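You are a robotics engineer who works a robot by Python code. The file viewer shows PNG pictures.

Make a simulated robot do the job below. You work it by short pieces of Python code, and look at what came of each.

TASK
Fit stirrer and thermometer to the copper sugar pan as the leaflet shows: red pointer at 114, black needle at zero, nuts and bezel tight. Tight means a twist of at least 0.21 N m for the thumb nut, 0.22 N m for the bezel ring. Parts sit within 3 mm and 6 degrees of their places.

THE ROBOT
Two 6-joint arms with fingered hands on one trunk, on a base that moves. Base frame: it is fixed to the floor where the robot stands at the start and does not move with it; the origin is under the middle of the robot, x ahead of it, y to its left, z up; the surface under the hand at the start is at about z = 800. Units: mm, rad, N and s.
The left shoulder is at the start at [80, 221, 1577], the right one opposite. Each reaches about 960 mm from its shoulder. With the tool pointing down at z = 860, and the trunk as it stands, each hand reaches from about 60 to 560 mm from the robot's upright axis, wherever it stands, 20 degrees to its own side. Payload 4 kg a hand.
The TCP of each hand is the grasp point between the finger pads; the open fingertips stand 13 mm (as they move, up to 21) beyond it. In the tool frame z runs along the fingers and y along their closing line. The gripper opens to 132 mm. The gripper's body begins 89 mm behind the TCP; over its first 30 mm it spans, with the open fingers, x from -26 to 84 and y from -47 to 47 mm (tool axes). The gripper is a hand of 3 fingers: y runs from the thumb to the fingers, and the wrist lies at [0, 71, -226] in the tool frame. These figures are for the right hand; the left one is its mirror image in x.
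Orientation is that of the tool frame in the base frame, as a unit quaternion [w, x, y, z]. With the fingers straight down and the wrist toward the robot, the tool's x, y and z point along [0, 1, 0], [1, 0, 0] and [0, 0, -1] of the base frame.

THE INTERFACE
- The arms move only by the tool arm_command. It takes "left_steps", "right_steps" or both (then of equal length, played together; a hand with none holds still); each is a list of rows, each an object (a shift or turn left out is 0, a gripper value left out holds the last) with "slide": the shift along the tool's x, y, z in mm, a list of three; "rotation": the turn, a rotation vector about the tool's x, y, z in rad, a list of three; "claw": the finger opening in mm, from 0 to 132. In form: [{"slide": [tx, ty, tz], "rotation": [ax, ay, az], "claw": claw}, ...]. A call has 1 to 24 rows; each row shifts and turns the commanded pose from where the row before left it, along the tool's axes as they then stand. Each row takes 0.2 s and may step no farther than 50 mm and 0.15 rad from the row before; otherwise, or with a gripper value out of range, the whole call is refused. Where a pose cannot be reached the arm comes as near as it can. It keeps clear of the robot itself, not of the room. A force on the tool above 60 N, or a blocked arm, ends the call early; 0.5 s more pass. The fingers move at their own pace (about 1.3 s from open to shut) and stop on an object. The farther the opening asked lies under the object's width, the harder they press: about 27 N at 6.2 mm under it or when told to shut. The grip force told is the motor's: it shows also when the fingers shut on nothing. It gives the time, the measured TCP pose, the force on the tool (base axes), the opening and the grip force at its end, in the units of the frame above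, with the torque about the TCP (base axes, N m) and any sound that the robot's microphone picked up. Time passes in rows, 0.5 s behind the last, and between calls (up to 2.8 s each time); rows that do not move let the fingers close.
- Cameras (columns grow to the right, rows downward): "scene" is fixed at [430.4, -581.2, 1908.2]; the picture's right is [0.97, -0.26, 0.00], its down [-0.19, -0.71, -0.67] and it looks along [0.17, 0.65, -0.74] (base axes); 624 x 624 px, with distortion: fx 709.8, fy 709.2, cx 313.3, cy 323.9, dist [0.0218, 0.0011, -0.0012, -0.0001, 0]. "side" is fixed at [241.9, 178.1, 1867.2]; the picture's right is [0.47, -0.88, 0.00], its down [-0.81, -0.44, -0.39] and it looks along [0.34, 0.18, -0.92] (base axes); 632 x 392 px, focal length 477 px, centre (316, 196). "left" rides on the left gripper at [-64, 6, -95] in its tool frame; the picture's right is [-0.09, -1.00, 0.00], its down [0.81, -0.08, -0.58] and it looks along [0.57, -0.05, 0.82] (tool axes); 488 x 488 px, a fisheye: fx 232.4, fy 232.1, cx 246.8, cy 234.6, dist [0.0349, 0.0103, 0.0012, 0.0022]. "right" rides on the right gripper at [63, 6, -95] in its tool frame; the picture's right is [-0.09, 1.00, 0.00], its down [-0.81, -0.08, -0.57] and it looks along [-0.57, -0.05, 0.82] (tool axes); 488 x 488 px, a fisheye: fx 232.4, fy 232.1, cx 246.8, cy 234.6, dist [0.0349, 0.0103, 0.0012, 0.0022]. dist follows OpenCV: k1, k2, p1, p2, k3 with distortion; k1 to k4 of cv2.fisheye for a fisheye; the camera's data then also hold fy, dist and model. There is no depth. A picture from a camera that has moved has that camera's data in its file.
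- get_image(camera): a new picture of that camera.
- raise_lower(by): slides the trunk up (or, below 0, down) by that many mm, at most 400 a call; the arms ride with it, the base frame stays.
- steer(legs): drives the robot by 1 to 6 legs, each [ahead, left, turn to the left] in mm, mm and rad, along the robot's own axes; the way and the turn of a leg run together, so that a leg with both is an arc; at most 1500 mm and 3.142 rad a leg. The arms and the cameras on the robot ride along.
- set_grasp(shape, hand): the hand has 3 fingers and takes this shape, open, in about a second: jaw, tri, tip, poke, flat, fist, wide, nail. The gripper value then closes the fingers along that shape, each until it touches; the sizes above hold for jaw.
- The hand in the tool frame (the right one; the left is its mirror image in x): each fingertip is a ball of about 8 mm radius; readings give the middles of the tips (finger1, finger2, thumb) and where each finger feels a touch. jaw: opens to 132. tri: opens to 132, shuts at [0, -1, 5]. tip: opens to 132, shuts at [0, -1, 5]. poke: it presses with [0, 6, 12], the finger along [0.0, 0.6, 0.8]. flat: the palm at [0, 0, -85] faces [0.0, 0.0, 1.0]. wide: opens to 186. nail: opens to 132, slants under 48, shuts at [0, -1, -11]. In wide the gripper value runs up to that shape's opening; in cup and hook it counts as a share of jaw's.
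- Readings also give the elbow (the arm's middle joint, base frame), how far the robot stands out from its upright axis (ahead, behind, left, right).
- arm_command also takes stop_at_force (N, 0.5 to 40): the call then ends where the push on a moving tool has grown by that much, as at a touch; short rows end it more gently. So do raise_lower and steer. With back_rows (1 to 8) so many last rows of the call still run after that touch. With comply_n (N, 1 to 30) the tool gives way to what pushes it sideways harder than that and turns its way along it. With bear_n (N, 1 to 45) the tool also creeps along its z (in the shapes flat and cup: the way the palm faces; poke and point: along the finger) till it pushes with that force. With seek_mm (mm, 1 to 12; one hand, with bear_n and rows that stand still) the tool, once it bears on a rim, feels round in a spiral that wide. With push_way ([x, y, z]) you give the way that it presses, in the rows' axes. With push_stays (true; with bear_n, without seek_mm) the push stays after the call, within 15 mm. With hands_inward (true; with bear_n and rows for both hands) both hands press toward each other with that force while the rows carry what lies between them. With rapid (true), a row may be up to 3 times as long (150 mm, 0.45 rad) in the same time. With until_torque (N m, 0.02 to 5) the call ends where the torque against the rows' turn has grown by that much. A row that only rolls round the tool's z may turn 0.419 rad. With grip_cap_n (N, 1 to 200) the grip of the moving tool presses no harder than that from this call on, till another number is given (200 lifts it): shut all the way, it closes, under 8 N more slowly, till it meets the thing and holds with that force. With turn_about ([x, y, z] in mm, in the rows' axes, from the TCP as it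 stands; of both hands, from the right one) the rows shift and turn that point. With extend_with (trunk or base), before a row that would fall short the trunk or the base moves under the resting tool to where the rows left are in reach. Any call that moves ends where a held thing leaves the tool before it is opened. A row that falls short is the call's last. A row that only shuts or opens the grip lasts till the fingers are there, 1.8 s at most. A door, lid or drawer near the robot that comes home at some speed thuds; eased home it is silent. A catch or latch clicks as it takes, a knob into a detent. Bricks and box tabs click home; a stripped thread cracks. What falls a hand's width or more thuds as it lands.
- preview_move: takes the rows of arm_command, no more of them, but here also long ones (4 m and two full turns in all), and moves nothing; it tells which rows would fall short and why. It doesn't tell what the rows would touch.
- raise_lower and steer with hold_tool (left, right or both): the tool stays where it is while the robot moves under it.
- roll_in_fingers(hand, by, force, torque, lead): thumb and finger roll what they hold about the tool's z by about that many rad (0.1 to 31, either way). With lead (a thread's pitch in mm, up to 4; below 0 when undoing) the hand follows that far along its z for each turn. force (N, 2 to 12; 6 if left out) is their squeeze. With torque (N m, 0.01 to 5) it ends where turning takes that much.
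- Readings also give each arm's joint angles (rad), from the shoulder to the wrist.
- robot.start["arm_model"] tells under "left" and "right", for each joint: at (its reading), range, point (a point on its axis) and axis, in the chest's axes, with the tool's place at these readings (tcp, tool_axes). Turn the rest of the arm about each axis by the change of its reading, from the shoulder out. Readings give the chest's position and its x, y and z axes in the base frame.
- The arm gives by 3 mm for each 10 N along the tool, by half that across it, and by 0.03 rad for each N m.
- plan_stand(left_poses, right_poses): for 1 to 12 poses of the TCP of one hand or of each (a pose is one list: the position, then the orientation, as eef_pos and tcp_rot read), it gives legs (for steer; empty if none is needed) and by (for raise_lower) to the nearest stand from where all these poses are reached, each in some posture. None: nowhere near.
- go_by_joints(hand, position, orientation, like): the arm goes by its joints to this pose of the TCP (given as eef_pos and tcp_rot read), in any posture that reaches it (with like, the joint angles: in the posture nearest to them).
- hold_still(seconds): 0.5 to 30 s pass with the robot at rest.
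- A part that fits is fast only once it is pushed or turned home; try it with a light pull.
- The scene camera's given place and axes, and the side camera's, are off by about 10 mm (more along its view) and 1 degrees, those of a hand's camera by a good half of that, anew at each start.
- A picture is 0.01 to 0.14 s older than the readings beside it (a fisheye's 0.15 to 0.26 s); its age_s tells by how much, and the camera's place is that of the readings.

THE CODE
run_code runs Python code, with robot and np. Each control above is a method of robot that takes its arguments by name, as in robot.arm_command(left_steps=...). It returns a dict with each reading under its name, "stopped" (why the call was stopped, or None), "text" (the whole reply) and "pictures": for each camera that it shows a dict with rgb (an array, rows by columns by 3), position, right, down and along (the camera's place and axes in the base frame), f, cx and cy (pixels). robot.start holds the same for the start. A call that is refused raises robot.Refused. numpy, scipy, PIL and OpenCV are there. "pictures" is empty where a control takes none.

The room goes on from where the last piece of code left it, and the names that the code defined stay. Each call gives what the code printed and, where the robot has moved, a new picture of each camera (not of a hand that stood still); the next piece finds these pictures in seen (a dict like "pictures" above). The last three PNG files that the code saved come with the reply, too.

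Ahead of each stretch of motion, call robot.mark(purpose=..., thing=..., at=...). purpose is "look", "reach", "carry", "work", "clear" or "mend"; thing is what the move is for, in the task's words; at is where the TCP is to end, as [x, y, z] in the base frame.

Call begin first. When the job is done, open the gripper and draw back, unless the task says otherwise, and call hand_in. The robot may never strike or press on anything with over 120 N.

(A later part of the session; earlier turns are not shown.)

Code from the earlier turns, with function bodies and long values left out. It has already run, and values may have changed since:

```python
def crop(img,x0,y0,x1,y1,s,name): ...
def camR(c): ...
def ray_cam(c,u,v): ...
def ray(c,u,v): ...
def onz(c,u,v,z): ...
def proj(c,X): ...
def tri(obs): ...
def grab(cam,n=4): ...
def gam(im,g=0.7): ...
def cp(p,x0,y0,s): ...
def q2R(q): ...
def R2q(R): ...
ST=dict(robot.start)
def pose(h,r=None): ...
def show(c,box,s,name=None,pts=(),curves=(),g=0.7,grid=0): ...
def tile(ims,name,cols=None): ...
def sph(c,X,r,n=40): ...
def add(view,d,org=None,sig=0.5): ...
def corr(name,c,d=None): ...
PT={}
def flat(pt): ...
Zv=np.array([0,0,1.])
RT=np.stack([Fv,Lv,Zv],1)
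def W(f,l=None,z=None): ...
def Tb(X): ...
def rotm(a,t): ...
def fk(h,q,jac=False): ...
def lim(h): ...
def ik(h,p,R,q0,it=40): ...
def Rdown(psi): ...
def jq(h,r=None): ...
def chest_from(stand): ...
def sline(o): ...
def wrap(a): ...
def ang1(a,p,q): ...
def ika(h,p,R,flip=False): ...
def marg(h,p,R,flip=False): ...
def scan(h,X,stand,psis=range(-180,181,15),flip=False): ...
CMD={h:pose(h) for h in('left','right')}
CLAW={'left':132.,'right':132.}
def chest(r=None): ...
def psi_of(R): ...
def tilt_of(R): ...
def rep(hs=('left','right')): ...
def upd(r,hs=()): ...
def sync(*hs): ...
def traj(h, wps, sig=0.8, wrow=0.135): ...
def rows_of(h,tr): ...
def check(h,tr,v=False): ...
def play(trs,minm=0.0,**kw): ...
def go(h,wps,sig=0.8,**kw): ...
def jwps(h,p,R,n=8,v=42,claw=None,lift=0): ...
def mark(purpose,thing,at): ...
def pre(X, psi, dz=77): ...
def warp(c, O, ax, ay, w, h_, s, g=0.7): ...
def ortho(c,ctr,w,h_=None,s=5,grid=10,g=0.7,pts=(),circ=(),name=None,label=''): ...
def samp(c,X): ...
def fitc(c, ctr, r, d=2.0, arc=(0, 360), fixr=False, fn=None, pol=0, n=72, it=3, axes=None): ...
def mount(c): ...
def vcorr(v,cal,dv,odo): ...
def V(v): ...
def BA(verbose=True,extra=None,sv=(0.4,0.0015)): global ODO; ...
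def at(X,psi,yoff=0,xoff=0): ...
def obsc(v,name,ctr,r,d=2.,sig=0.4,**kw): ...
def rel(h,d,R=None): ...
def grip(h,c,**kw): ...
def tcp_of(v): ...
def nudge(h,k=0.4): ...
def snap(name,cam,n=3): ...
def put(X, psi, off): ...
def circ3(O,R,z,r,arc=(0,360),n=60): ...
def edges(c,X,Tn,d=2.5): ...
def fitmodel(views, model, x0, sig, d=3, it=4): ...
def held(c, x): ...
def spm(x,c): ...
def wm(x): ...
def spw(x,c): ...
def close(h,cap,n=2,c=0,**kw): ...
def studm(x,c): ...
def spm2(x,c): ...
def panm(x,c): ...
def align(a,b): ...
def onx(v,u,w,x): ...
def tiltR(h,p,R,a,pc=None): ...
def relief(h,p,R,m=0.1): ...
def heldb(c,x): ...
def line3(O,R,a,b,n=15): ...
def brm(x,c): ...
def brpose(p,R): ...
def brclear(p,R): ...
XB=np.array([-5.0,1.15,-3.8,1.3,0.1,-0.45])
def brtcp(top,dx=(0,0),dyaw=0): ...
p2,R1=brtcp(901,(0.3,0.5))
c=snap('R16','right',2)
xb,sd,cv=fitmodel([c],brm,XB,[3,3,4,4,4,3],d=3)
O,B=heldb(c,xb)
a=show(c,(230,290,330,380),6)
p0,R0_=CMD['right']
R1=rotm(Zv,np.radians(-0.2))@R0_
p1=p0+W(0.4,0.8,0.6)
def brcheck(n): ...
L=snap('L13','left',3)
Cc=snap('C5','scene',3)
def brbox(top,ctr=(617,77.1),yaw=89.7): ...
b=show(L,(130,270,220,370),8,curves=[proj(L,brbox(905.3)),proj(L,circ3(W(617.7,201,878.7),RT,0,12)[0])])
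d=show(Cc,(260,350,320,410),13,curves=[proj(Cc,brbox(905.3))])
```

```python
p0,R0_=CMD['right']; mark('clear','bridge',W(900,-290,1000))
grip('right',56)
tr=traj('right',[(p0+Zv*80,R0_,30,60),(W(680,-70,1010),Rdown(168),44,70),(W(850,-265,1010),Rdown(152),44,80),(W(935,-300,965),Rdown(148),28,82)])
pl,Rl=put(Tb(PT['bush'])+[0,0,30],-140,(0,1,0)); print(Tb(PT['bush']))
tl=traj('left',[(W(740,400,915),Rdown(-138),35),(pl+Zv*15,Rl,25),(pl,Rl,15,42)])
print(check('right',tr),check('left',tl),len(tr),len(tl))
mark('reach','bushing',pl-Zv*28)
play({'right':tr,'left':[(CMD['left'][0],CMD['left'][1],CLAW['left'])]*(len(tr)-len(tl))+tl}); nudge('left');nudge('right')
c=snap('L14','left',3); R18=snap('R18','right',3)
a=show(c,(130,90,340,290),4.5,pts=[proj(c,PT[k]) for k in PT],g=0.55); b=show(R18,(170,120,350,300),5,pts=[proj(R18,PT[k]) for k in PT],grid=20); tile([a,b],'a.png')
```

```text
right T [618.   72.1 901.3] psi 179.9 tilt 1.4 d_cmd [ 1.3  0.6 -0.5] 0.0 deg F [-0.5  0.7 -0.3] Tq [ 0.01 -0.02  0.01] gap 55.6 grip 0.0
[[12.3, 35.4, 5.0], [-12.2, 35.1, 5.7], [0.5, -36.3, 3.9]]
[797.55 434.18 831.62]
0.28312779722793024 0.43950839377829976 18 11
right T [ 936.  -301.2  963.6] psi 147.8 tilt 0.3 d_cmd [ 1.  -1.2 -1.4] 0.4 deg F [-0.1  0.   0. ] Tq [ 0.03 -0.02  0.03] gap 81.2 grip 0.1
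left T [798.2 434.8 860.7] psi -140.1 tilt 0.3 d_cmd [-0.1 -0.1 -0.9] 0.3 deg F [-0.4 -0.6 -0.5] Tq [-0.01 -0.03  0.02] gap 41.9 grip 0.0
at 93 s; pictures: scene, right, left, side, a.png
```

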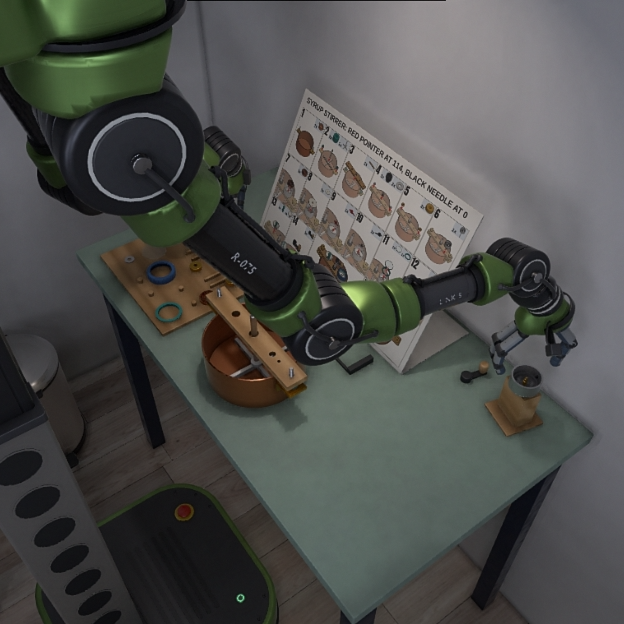

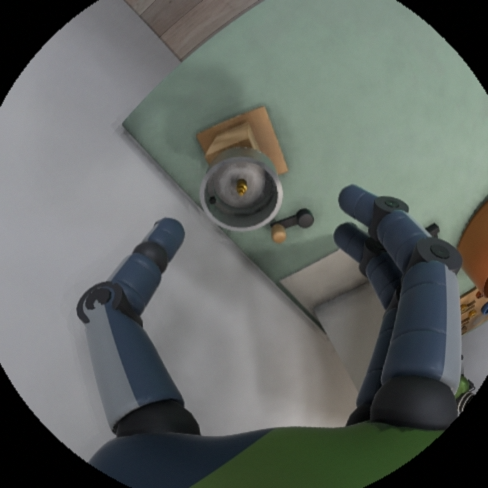

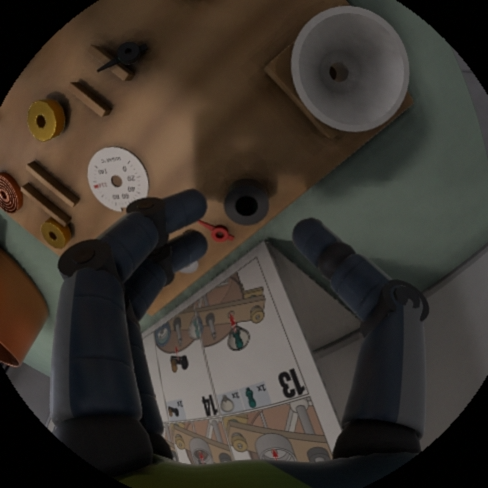

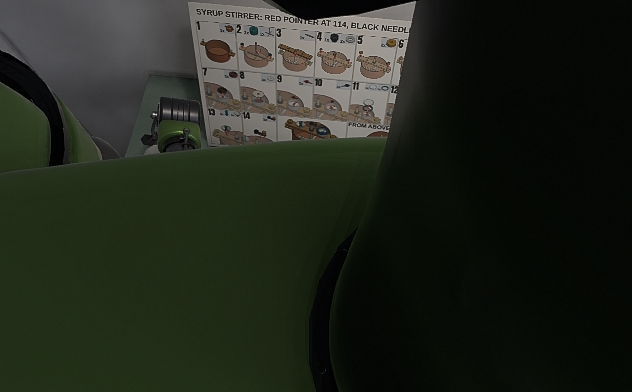

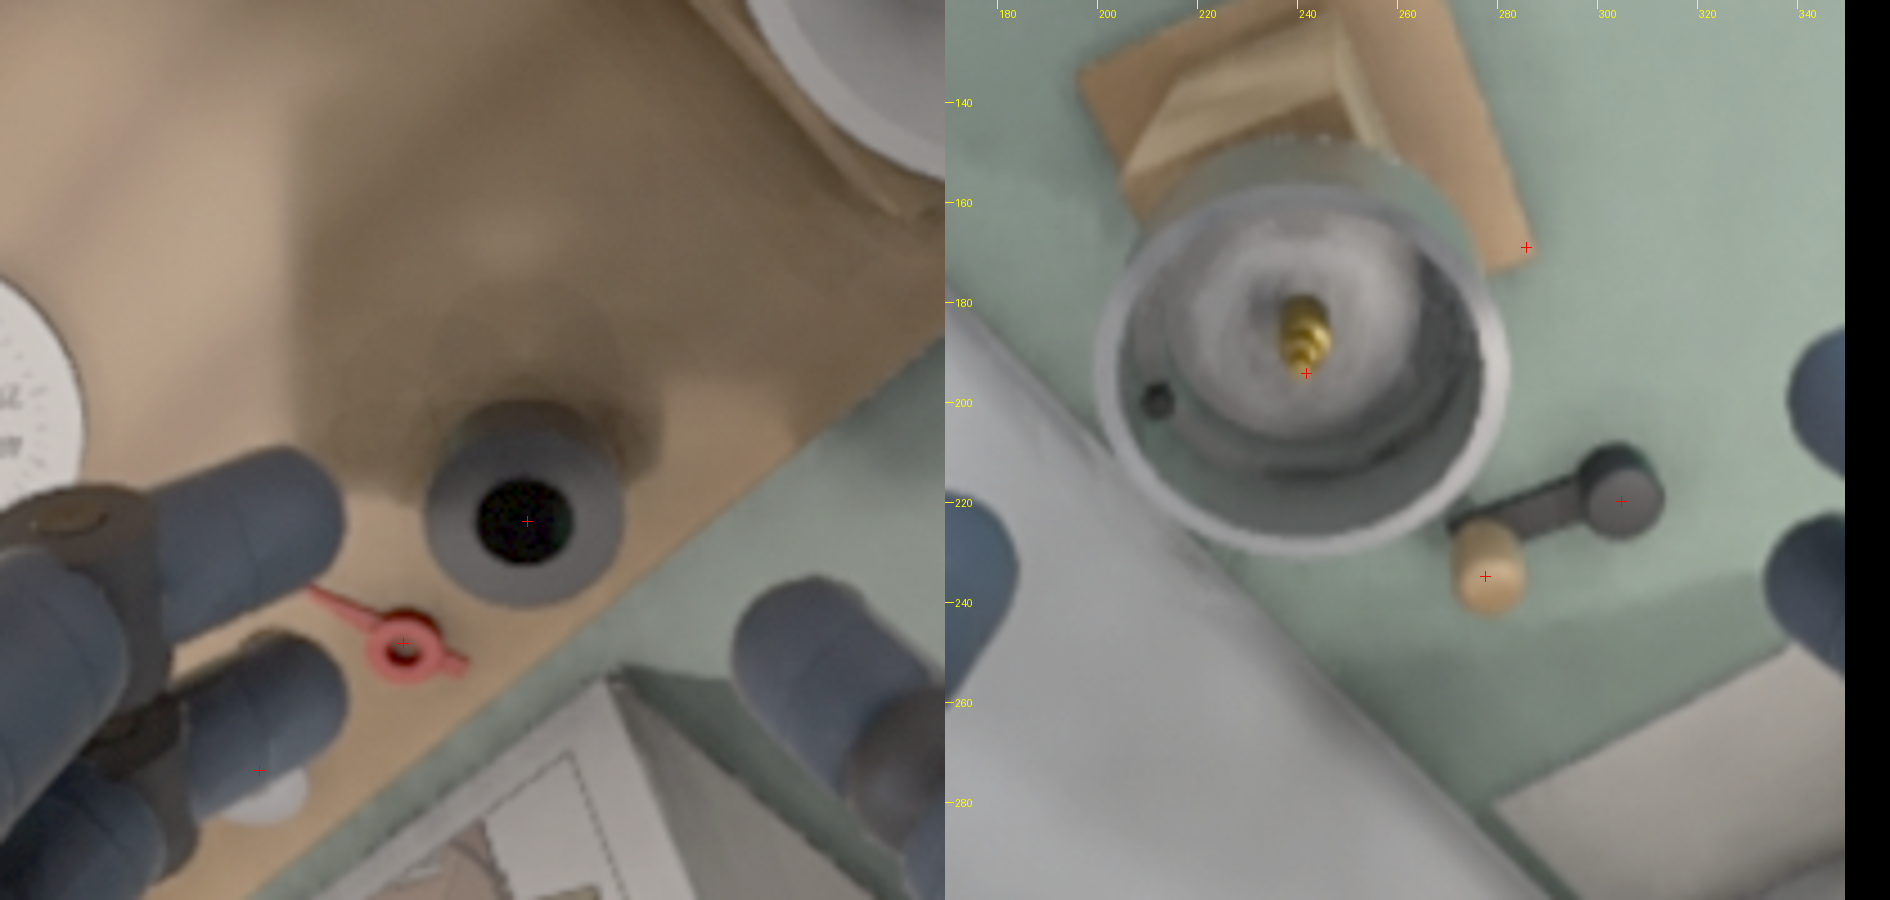

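```python
c=V('L14')
def bw(x,c): O,R=wm(x); return [circ3(O,R,0,x[4],n=30),circ3(O,R,0,x[5],(-170,70)),circ3(O,R,-x[3],x[5],(80,180))]
x,sd,cv=fitmodel([c],bw,[797.3,434.2,831.5,10,5.7,12.7],[2,2,.5,3,.5,.5]); print(x,sd); xbu=x.copy()
a=show(c,(210,170,290,240),8,curves=cv[0],g=0.5); b=show(V('L10'),(400,215,445,260),14,g=0.6); tile([a,b],'b.png')
p,R=put([x[0],x[1],x[2]],CMD['left'][1],(0,1,2.0)); mark('reach','bushing',p)
go('left',[(p,R,12)],sig=0.6)
close('left',10,n=3)
def bum(x,c):
    O,R=held(c,x); return [circ3(O,R,0,xbu[4],n=30),circ3(O,R,0,xbu[5],[(-15,10),(170,200)]),circ3(O,R,xbu[3],xbu[5],(160,230))]
c=snap('L15','left',2); x,sd,cv=fitmodel([c],bum,[0,1,2,0,0],[3,3,1.5,3,3]); print(x,sd)
if ST['left_finger_gap']>8:
    p0,R0_=CMD['left']; p,R=put((618,77,963+23+14),-160,(-12,1,2)); mark('carry','bushing',put((617,77,915),-160,(0,1,2))[0])
    go('left',[(p0+Zv*35,R0_,22),(W(740,340,960),Rdown(-143),42),(p+W(10,50,12),R,42),(p,R,25)])
    nudge('left'); c=snap('L16','left'); print(ST['left_fingertips'],ST['left_touch'])
    x,sd,cv=fitmodel([c],bum,x,[2,2,1.5,3,3]); print(x,sd); xh=x.copy()
    show(c,(170,100,330,280),5,'a.png',grid=20,pts=[proj(c,W(617,77,z)) for z in(905.3,963)],curves=cv[0])
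```

```text
[797.37 433.85 831.58  10.66   6.21  13.08] [0.19 0.2  0.49 0.4  0.07 0.08]
left T [799.8 433.2 834.6] psi -140.1 tilt 0.3 d_cmd [ 1.7 -1.3  1. ] 0.2 deg F [ 0.5 -0.7 -0.5] Tq [-0.01 -0.04  0.  ] gap 41.9 grip 0.0
left T [799.3 433.  834.1] psi -140.1 tilt 0.3 d_cmd [ 1.2 -1.5  0.5] 0.2 deg F [ 0.  -0.2  0.2] Tq [0.03 0.01 0.  ] gap 18.4 grip 6.7
[[-12.0, 18.4, 5.7], [11.5, 16.6, 4.7], [-0.1, -17.4, 4.8]] [[-9.1, 12.1, 4.7], [7.1, 11.7, 5.3], [-0.9, -10.9, 3.9]]
[-1.64  1.88  1.09  1.    1.37] [0.28 0.08 0.44 1.47 0.71]
left T [ 625.2   63.8 1001.7] psi -159.8 tilt 0.1 d_cmd [ 2.2 -2.2 -0.3] 0.2 deg F [-1.3  0.2 -1.3] Tq [-0.01  0.03  0.  ] gap 18.0 grip 7.2
[[-12.1, 17.3, 4.9], [11.5, 16.6, 4.7], [-0.1, -17.4, 4.8]] [[-10.3, 12.1, 4.7], [7.5, 12.0, 5.2], [-1.4, -10.5, 3.5]]
[-1.68  1.48  0.83  1.81  0.84] [0.29 0.09 0.48 1.64 0.68]
at 100 s; pictures: scene, left, side, b.png, a.png
```

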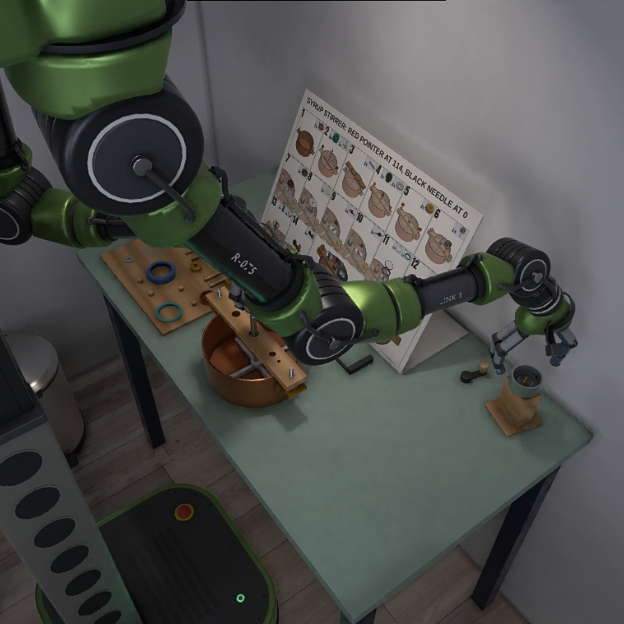

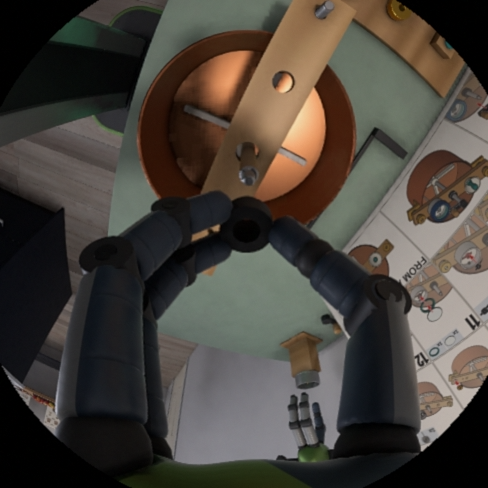

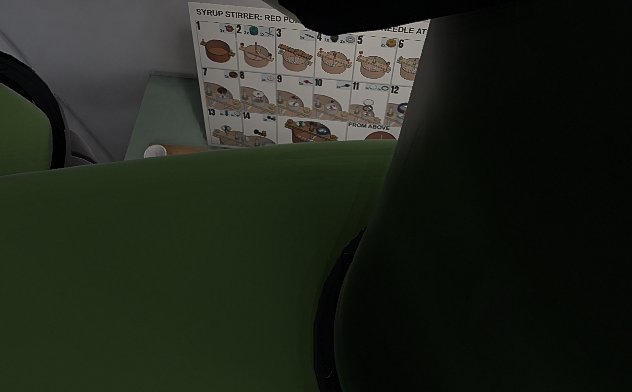

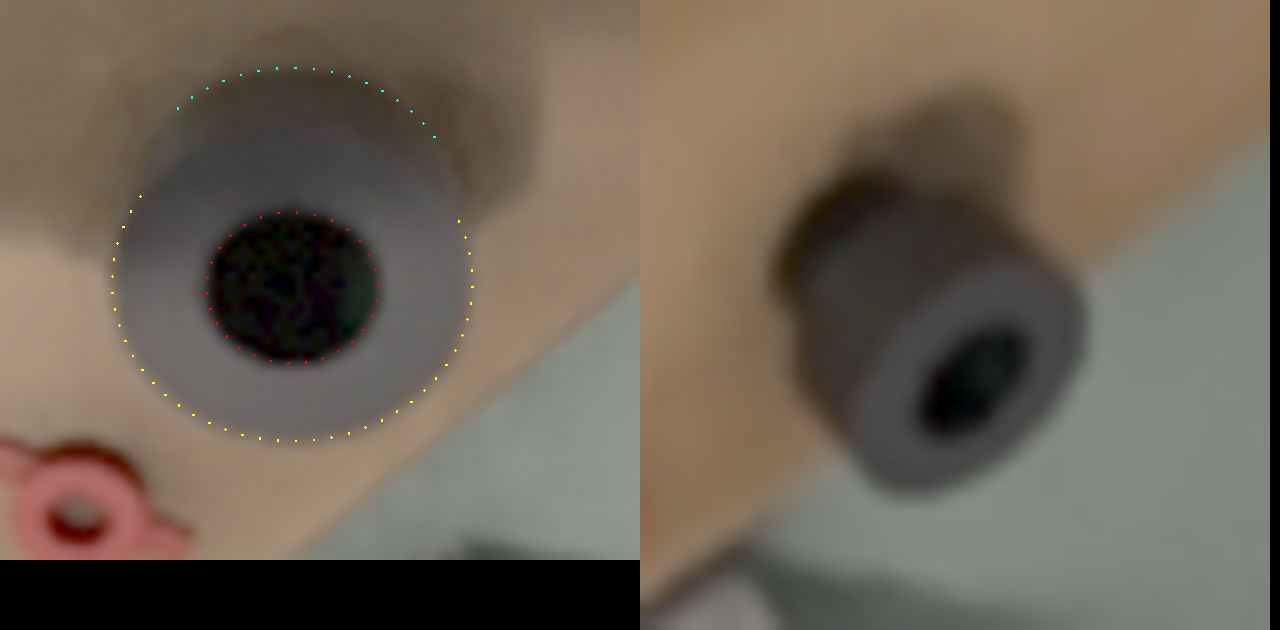

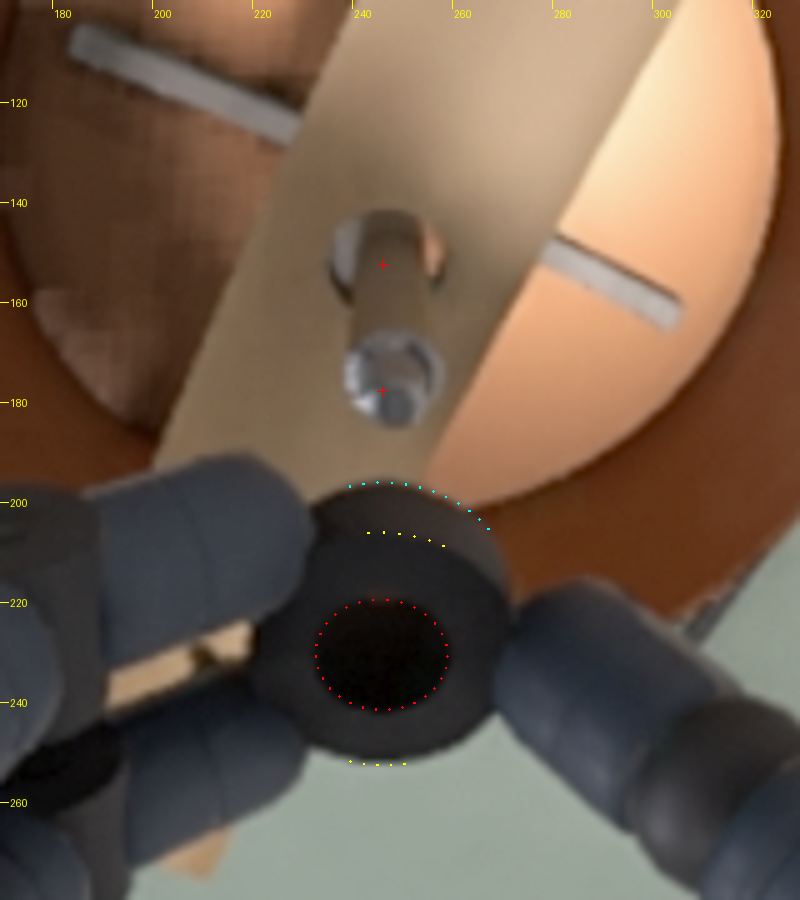

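```python
c=V('L16'); st=fitc(c,Tb(onz(c,248.5,180.8,963.5)),2.4,1); sh=fitc(c,Tb(onz(c,248,174.3,951.5)),5.5,1.2); ho=fitc(c,(617,77,905.3),9,2.5,arc=[(-10,230)]); print(st,sh,ho)
print(obsc('L16','fhole',(617,140,905.3),7.85,2.5))
R=CMD['left'][1]; offb=np.array([xh[0]+0.2,xh[1]-0.3,xh[2]+22.5]); S=st[0]; Hh=ho[0]
p1,_=put((S[0],S[1],968),R,offb); p2,_=put((S[0],S[1],930),R,offb); p3,_=put((Hh[0],Hh[1],909),R,offb)
r=go('left',[(p1,R,12),(p2,R,8),(p3,R,6)],sig=0.4,stop_at_force=6)
c=snap('L17','left',2); show(c,(190,150,310,310),4,'a.png',grid=20,g=0.5)
```

```text
(array([619.15,  75.82, 963.5 ]), np.float64(2.290574103893605), 0.17981085525371063, np.float64(1.0)) (array([618.53,  75.05, 951.5 ]), np.float64(5.66673886539508), 0.29862796434158323, np.float64(1.0)) (array([617.04,  77.88, 905.3 ]), np.float64(8.352600728912758), 0.20056409867049738, np.float64(1.0))
L16 fhole [616.72 139.96 905.3 ] r 7.76 e 0.21 ok 1.00
(array([616.72, 139.96, 905.3 ]), np.float64(7.76427819874347))
STOPPED: stopped in row 5 (left hand): the force on the tool changed by as much as was asked; the commanded pose now lies on the row's line, as far along as the tool got
left T [619.6  72.9 974.7] psi -159.9 tilt 0.2 d_cmd [0. 0. 0.] 0.0 deg F [ 0.3 -0.2  0.8] Tq [-0.02 -0.01  0.  ] gap 19.0 grip 9.7
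at 102 s; pictures: scene, left, side, a.png
```

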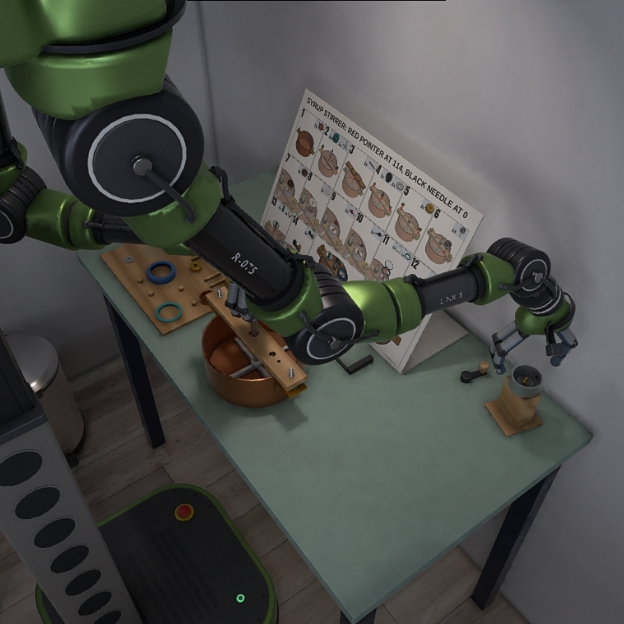

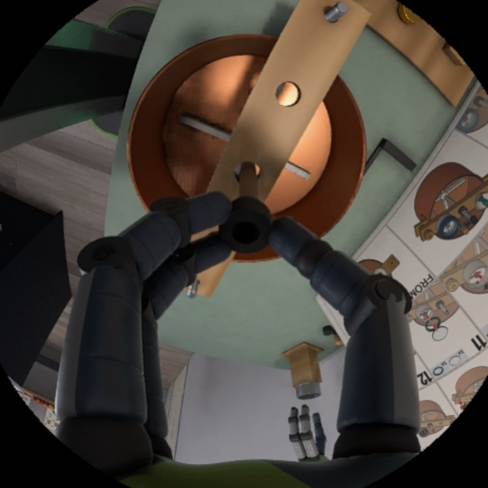

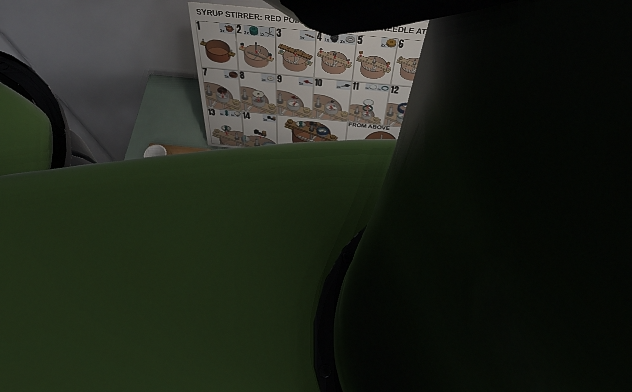

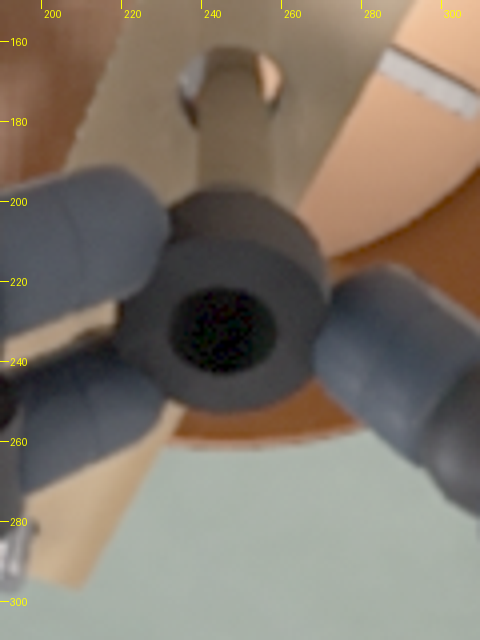

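```python
c=V('L17'); x,sd,cv=fitmodel([c],bum,xh,[2,2,1.5,3,3]); O,Rb=held(c,x); bot=Tb(O+Rb[:,2]*22.5); print(x,bot)
def shm(x,c):
    a=np.degrees(np.arctan2(*(Tb(c['position'])[:2]-x[:2])[::-1])); out=[]
    for s in(90,-90):
        zz=np.arange(908,935,2.); u=W(np.cos(np.radians(a+s)),np.sin(np.radians(a+s)),0); out.append((W(x[0],x[1],0)+x[2]*u+zz[:,None]*Zv,np.tile(Zv,(len(zz),1))))
    return out
xs,sd,cv2_=fitmodel([c],shm,[618.8,75.4,5.6],[1,1,.5],d=2); print(xs,sd); print(fitc(c,(617,77,905.3),8.7,2,arc=[(-10,230)]),fitc(c,(617,140,905.3),7.8,2))
print('shaft in tool',(W(xs[0],xs[1],951.5)-CMD['left'][0])@CMD['left'][1],'bush bottom',(W(bot)-CMD['left'][0])@CMD['left'][1])
show(c,(205,150,290,260),7,'a.png',curves=cv[0]+cv2_[0],g=0.45)
```

```text
[-1.29  1.85 -0.03  1.27 -2.59] [617.5   74.6  952.26]
[618.41  75.42   6.05] [0.43 0.88 0.12]
(array([616.46,  77.77, 905.3 ]), np.float64(8.972644558446353), 0.2760320031733689, np.float64(1.0)) (array([615.49, 139.51, 905.3 ]), np.float64(7.6398204074086), 0.13246586545176284, np.float64(1.0))
shaft in tool [-2.76  0.21 23.2 ] bush bottom [-2.31  1.35 22.44]
at 102 s; pictures: a.png
```

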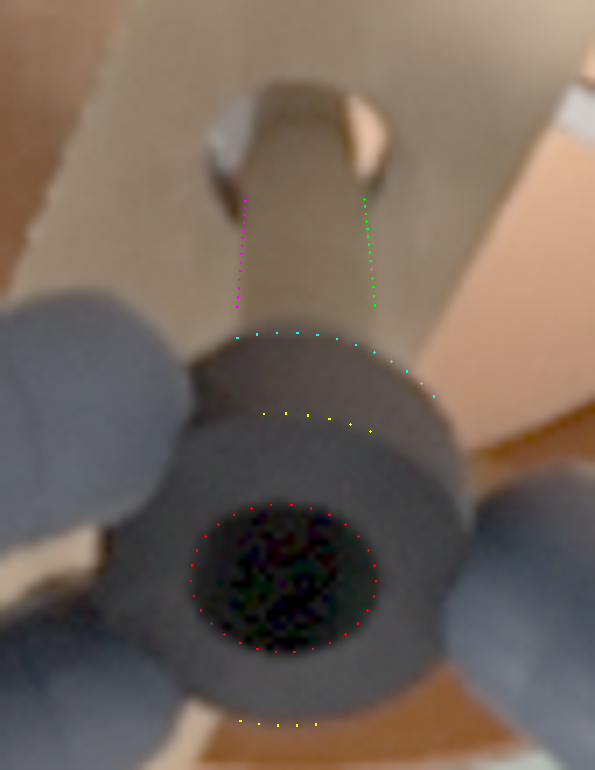

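```python
p0,R=CMD['left']; p1=p0+R@np.array([-0.7,-1.1,-0.7])
r=go('left',[(p1,R,1),(p1-Zv*14,R,3.5)],sig=0.2,stop_at_force=5)
def feel(h,n=6,seek=2,rows=3,**kw):
    r=upd(robot.arm_command(**{h+'_steps':[{}]*rows},bear_n=n,seek_mm=seek,**kw)); p0=CMD[h][0]; sync(h); print('moved',Tb(CMD[h][0]-p0)); rep((h,)); print(r['text'].split('\n')[0]); return r
```

```text
left T [621.1  73.5 964.6] psi -159.9 tilt 0.2 d_cmd [ 0.6 -0.4  3.2] 0.0 deg F [-0.2  0.1  0.9] Tq [-0.02 -0.03  0.01] gap 18.1 grip 6.7
at 104 s; pictures: scene, left, side
```

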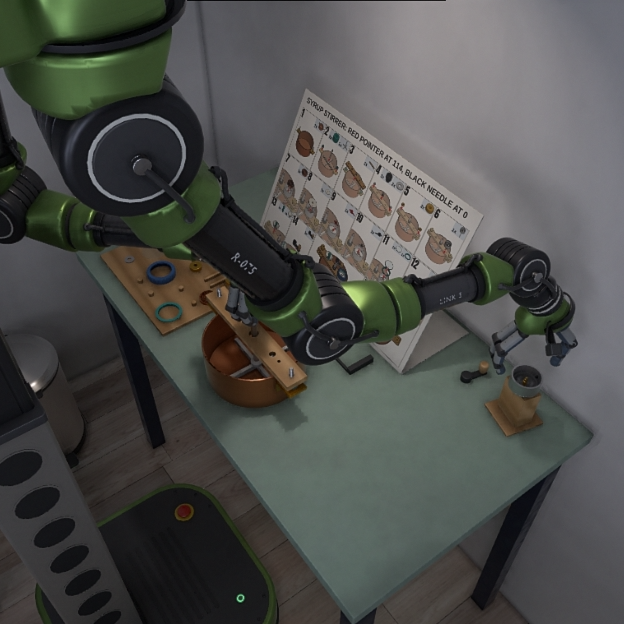

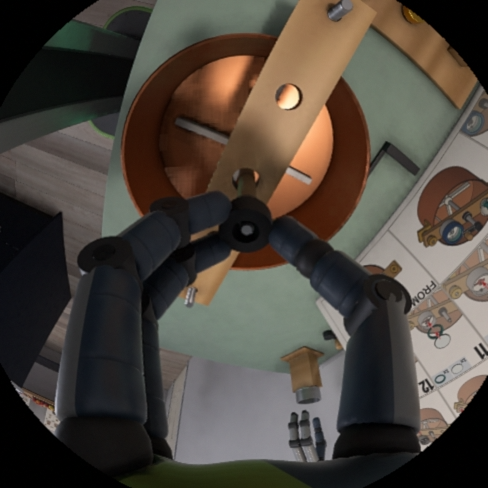

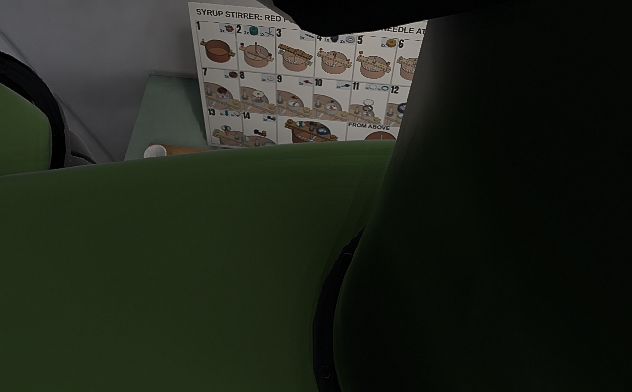

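```python
nudge('left',0.6); p0,R=CMD['left']
p1=p0+W(-1.8,1.8,0); p1[2]=932.5
r=go('left',[(p0-Zv*12,R,8),(p1,R,7)],sig=0.3,stop_at_force=6)
c=snap('L18','left',3); x,sd,cv=fitmodel([c],bum,[-1.5,1.6,0.3,1,0],[2,2,1.5,3,3]); O,Rb=held(c,x); bot=Tb(O+Rb[:,2]*22.5); print(x,bot)
print(fitc(c,(616.3,139.8,905.3),7.8,2.5))
show(c,(190,150,310,310),5,'a.png',grid=20,g=0.45,curves=cv[0]+[proj(c,circ3(W(616.5,77.3,905.3),RT,0,9)[0])])
```

```text
left T [618.4  77.8 932.5] psi -159.9 tilt 0.2 d_cmd [-0.6  2.3  0. ] 0.0 deg F [ 0.2 -0.2  0.5] Tq [-0.01 -0.04  0.03] gap 18.0 grip 7.0
[-0.64  0.99  2.79  1.48 -7.19] [617.36  78.57 907.4 ]
(array([615.6 , 137.77, 905.3 ]), np.float64(7.32151277895745), 0.21399857246892182, np.float64(1.0))
at 106 s; pictures: scene, left, side, a.png
```

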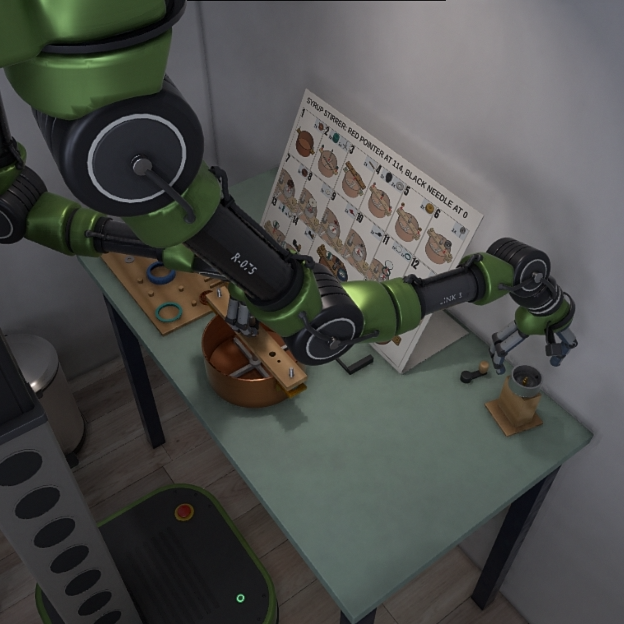

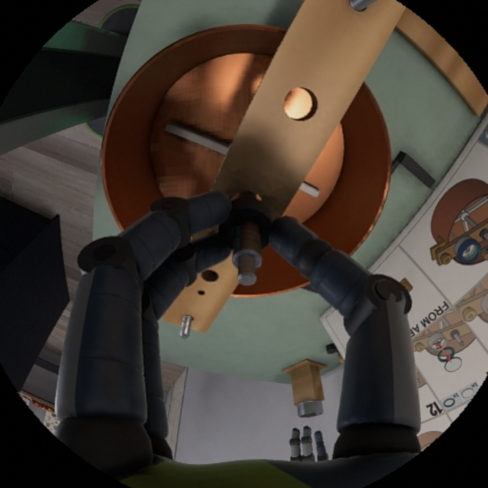

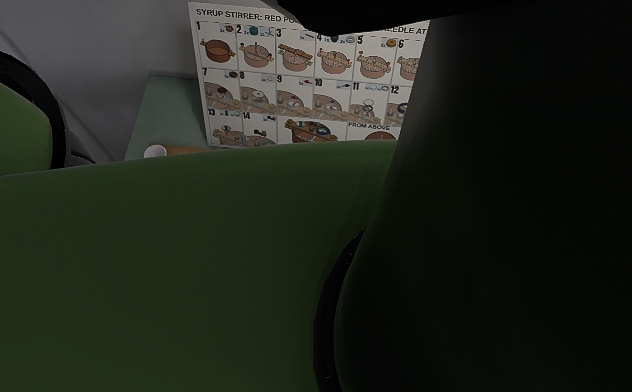

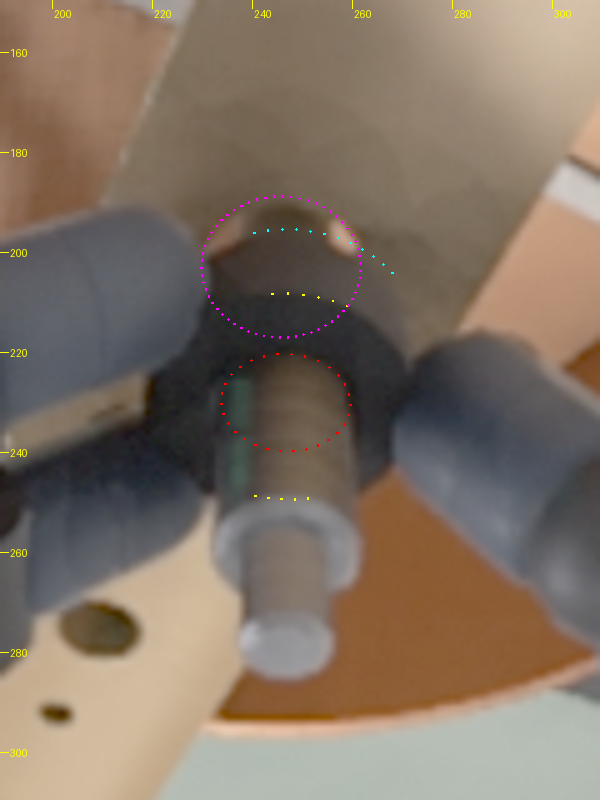

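```python
p0,R=CMD['left']; p1=p0+W(-0.6,-0.7,0)
r=go('left',[(p1,R,1.5),(p1-Zv*17,R,3.5)],sig=0.2,stop_at_force=6); print(ST.get('left_touch'))
c=snap('L19','left',2); show(c,(190,150,310,310),4,'a.png',grid=20,g=0.45)
```

```text
left T [618.1  77.5 918.6] psi -160.2 tilt 0.1 d_cmd [-0.3  2.7  3.1] 0.4 deg F [0.2 0.8 4.9] Tq [ 0.02 -0.07  0.02] gap 18.5 grip 10.2
[[-10.0, 12.9, 5.7], [7.9, 11.5, 4.7], [-1.2, -12.8, 8.0]]
at 108 s; pictures: scene, left, side, a.png
```

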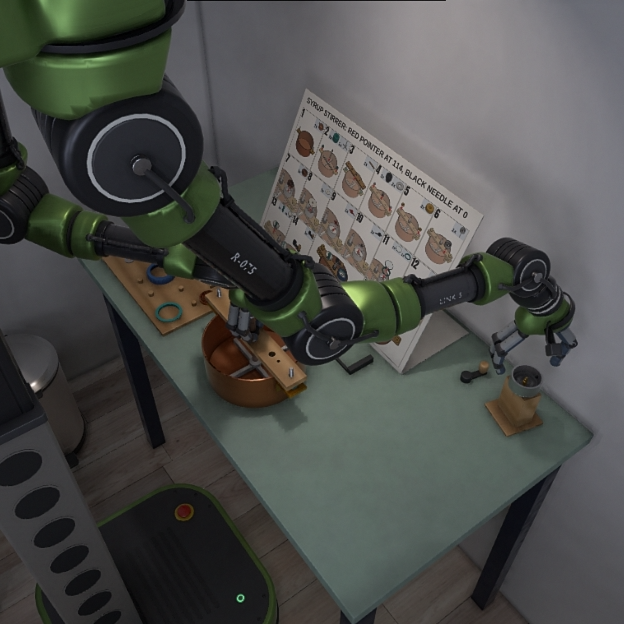

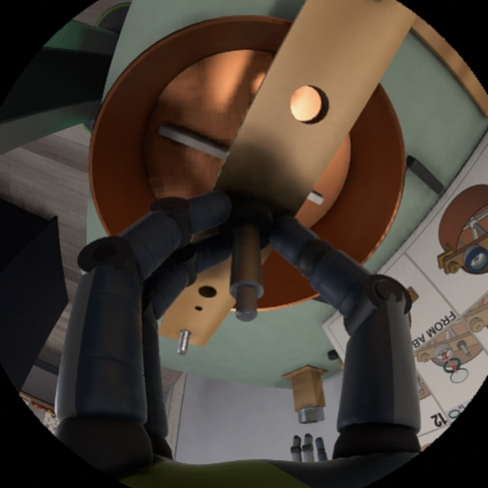

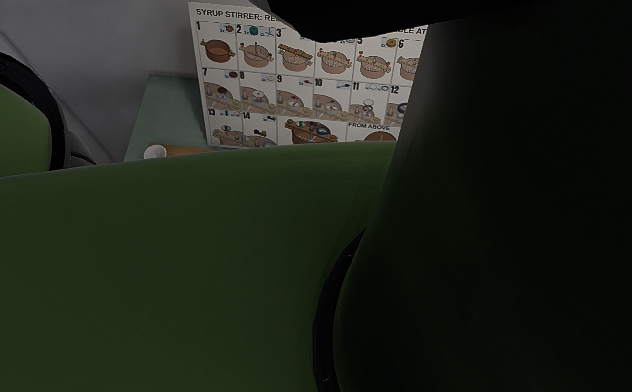

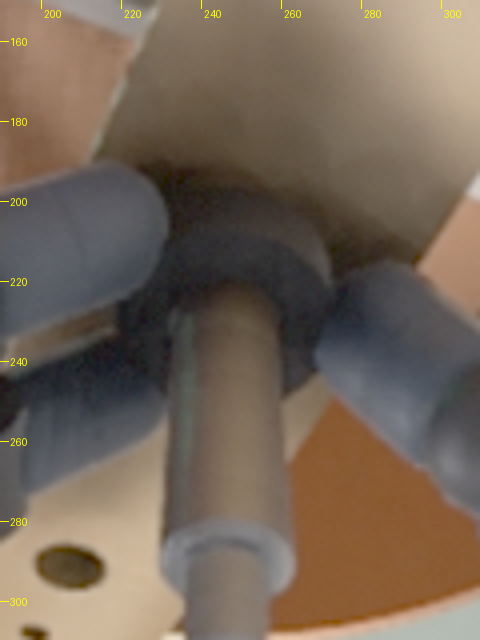

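```python
nudge('left',0.5); p0,R=CMD['left']; mark('clear','bushing',p0+Zv*70)
go('left',[(p0+Zv*1.5,R,1,36)],sig=0.2)
go('left',[(p0+Zv*62,R,25,40),(W(650,140,995),Rdown(-155),35)],sig=0.6); nudge('left')
c=snap('L20','left',3)
r=upd(robot.set_grasp(shape='nail',hand='left')); CLAW['left']=132; print(ST['left_fingertips'],ST['left_finger_gap'])
O=W(616.8,77.2,905.3)
m=proj(c,O); show(c,(m[0]-35,m[1]-30,m[0]+35,m[1]+60),9,'a.png',g=0.45,curves=[proj(c,circ3(O,RT,0,13)[0]),proj(c,circ3(O,RT,10.7,13)[0])])
```

```text
left T [618.4  77.7 918.3] psi -160.1 tilt 0.1 d_cmd [ 0.2  1.6 -0.2] 0.1 deg F [ 0.6 -0.9  1. ] Tq [-0.02  0.02 -0.02] gap 38.9 grip 0.1
left T [649.3 141.8 994.9] psi -155.2 tilt 0.1 d_cmd [-0.7  1.8 -0.1] 0.2 deg F [0.6 0.1 0.4] Tq [-0.03 -0.02  0.01] gap 40.0 grip 0.1
[[-11.7, 72.9, 6.3], [12.3, 72.5, 5.9], [-0.5, -75.2, 4.7]] 132.0
at 112 s; pictures: scene, left, side, a.png
```

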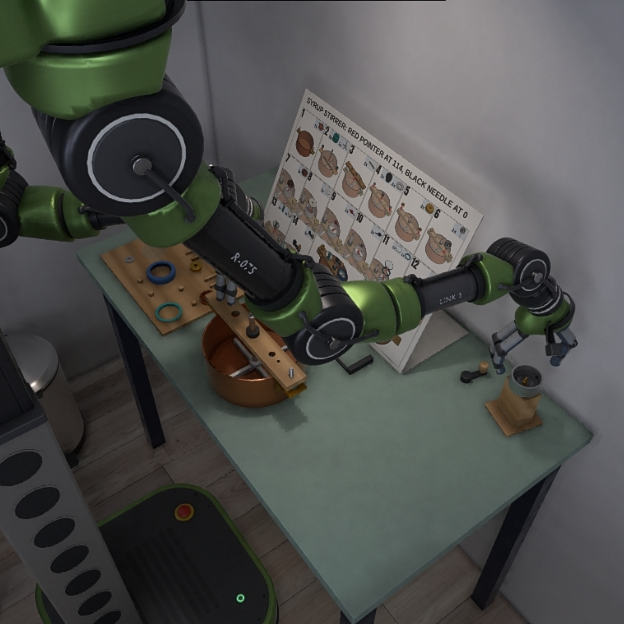

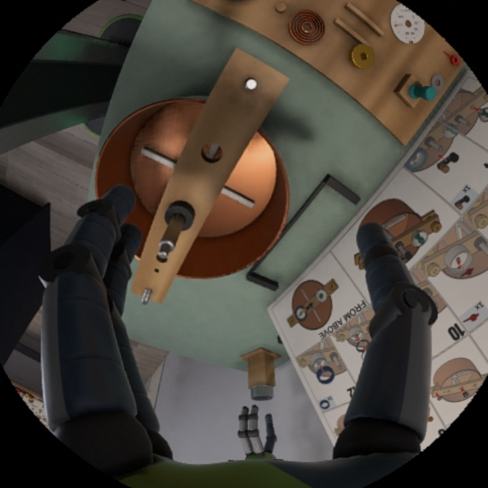

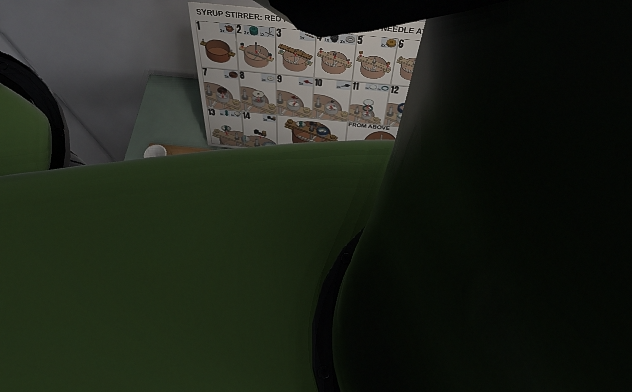

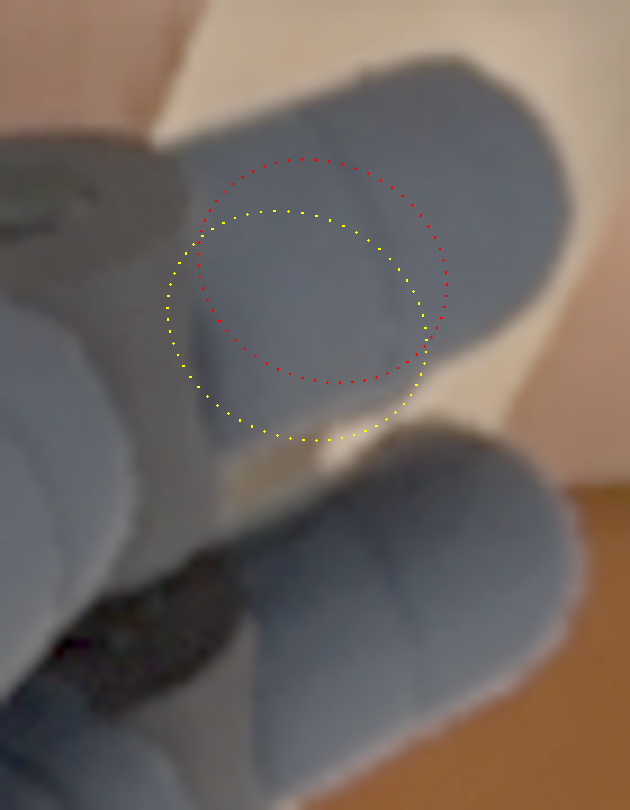

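```python
c=snap('L20','left',3); print(fitc(c,(616.5,140,905.3),7.8,2.5)); obsc('L20','fhole',(616.5,140,905.3),7.8,2.5); obsc('L20','w1',Tb(PT['w1']),11,2.5)
x,sd,cv=fitmodel([c],lambda x,c:[circ3(W(x[0],x[1],x[2]),RT,0,13,[(-40,30),(100,220)]),circ3(W(x[0],x[1],x[3]),RT,0,13,(30,130))],[616.5,77,916,905.3],[.7,.7,3,3],d=2.5); print(x,sd)
a=show(c,(m[0]-30,m[1]-25,m[0]+30,m[1]+50),10,g=0.5,curves=cv[0]); a.save('b.png')
print(Tb(PT['w1']))
p,R=put([806,355.3,809+30],-120,(0,0,0)); mark('reach','washer',p-Zv*22)
go('left',[(W(770,320,925),Rdown(-130),42,50),(p+Zv*25,R,30,34),(p,R,15,33)]); nudge('left'); print(ST['left_fingertips'])
c=snap('L21','left',3); p,R=CMD['left']
show(c,(150,130,340,290),5.5,'a.png',g=0.55,pts=[proj(c,PT[k]) for k in PT],curves=[sph(c,p+R@np.array(t),8) for t in ST['left_fingertips']])
```

```text
(array([616.77, 140.58, 905.3 ]), np.float64(8.170029210510515), 0.1761888828257609, np.float64(0.9861111111111112))
L20 fhole [616.77 140.58 905.3 ] r 8.17 e 0.18 ok 0.99
L20 w1 [806.14 355.6  810.27] r 10.70 e 0.22 ok 1.00
[616.35  76.88 914.14 905.15] [0.1  0.5  0.77 0.91]
[806.63 355.72 810.27]
left T [809.3 354.5 844.2] psi -120.3 tilt 0.8 d_cmd [ 3.3 -0.8  5.2] 0.9 deg F [-0.3  1.3 14.3] Tq [-0.49  0.46 -0.06] gap 33.8 grip 0.1
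[[-11.9, 23.6, -12.8], [12.1, 24.0, -11.2], [0.0, -26.3, -12.8]]
at 115 s; pictures: scene, left, side, b.png, a.png
```

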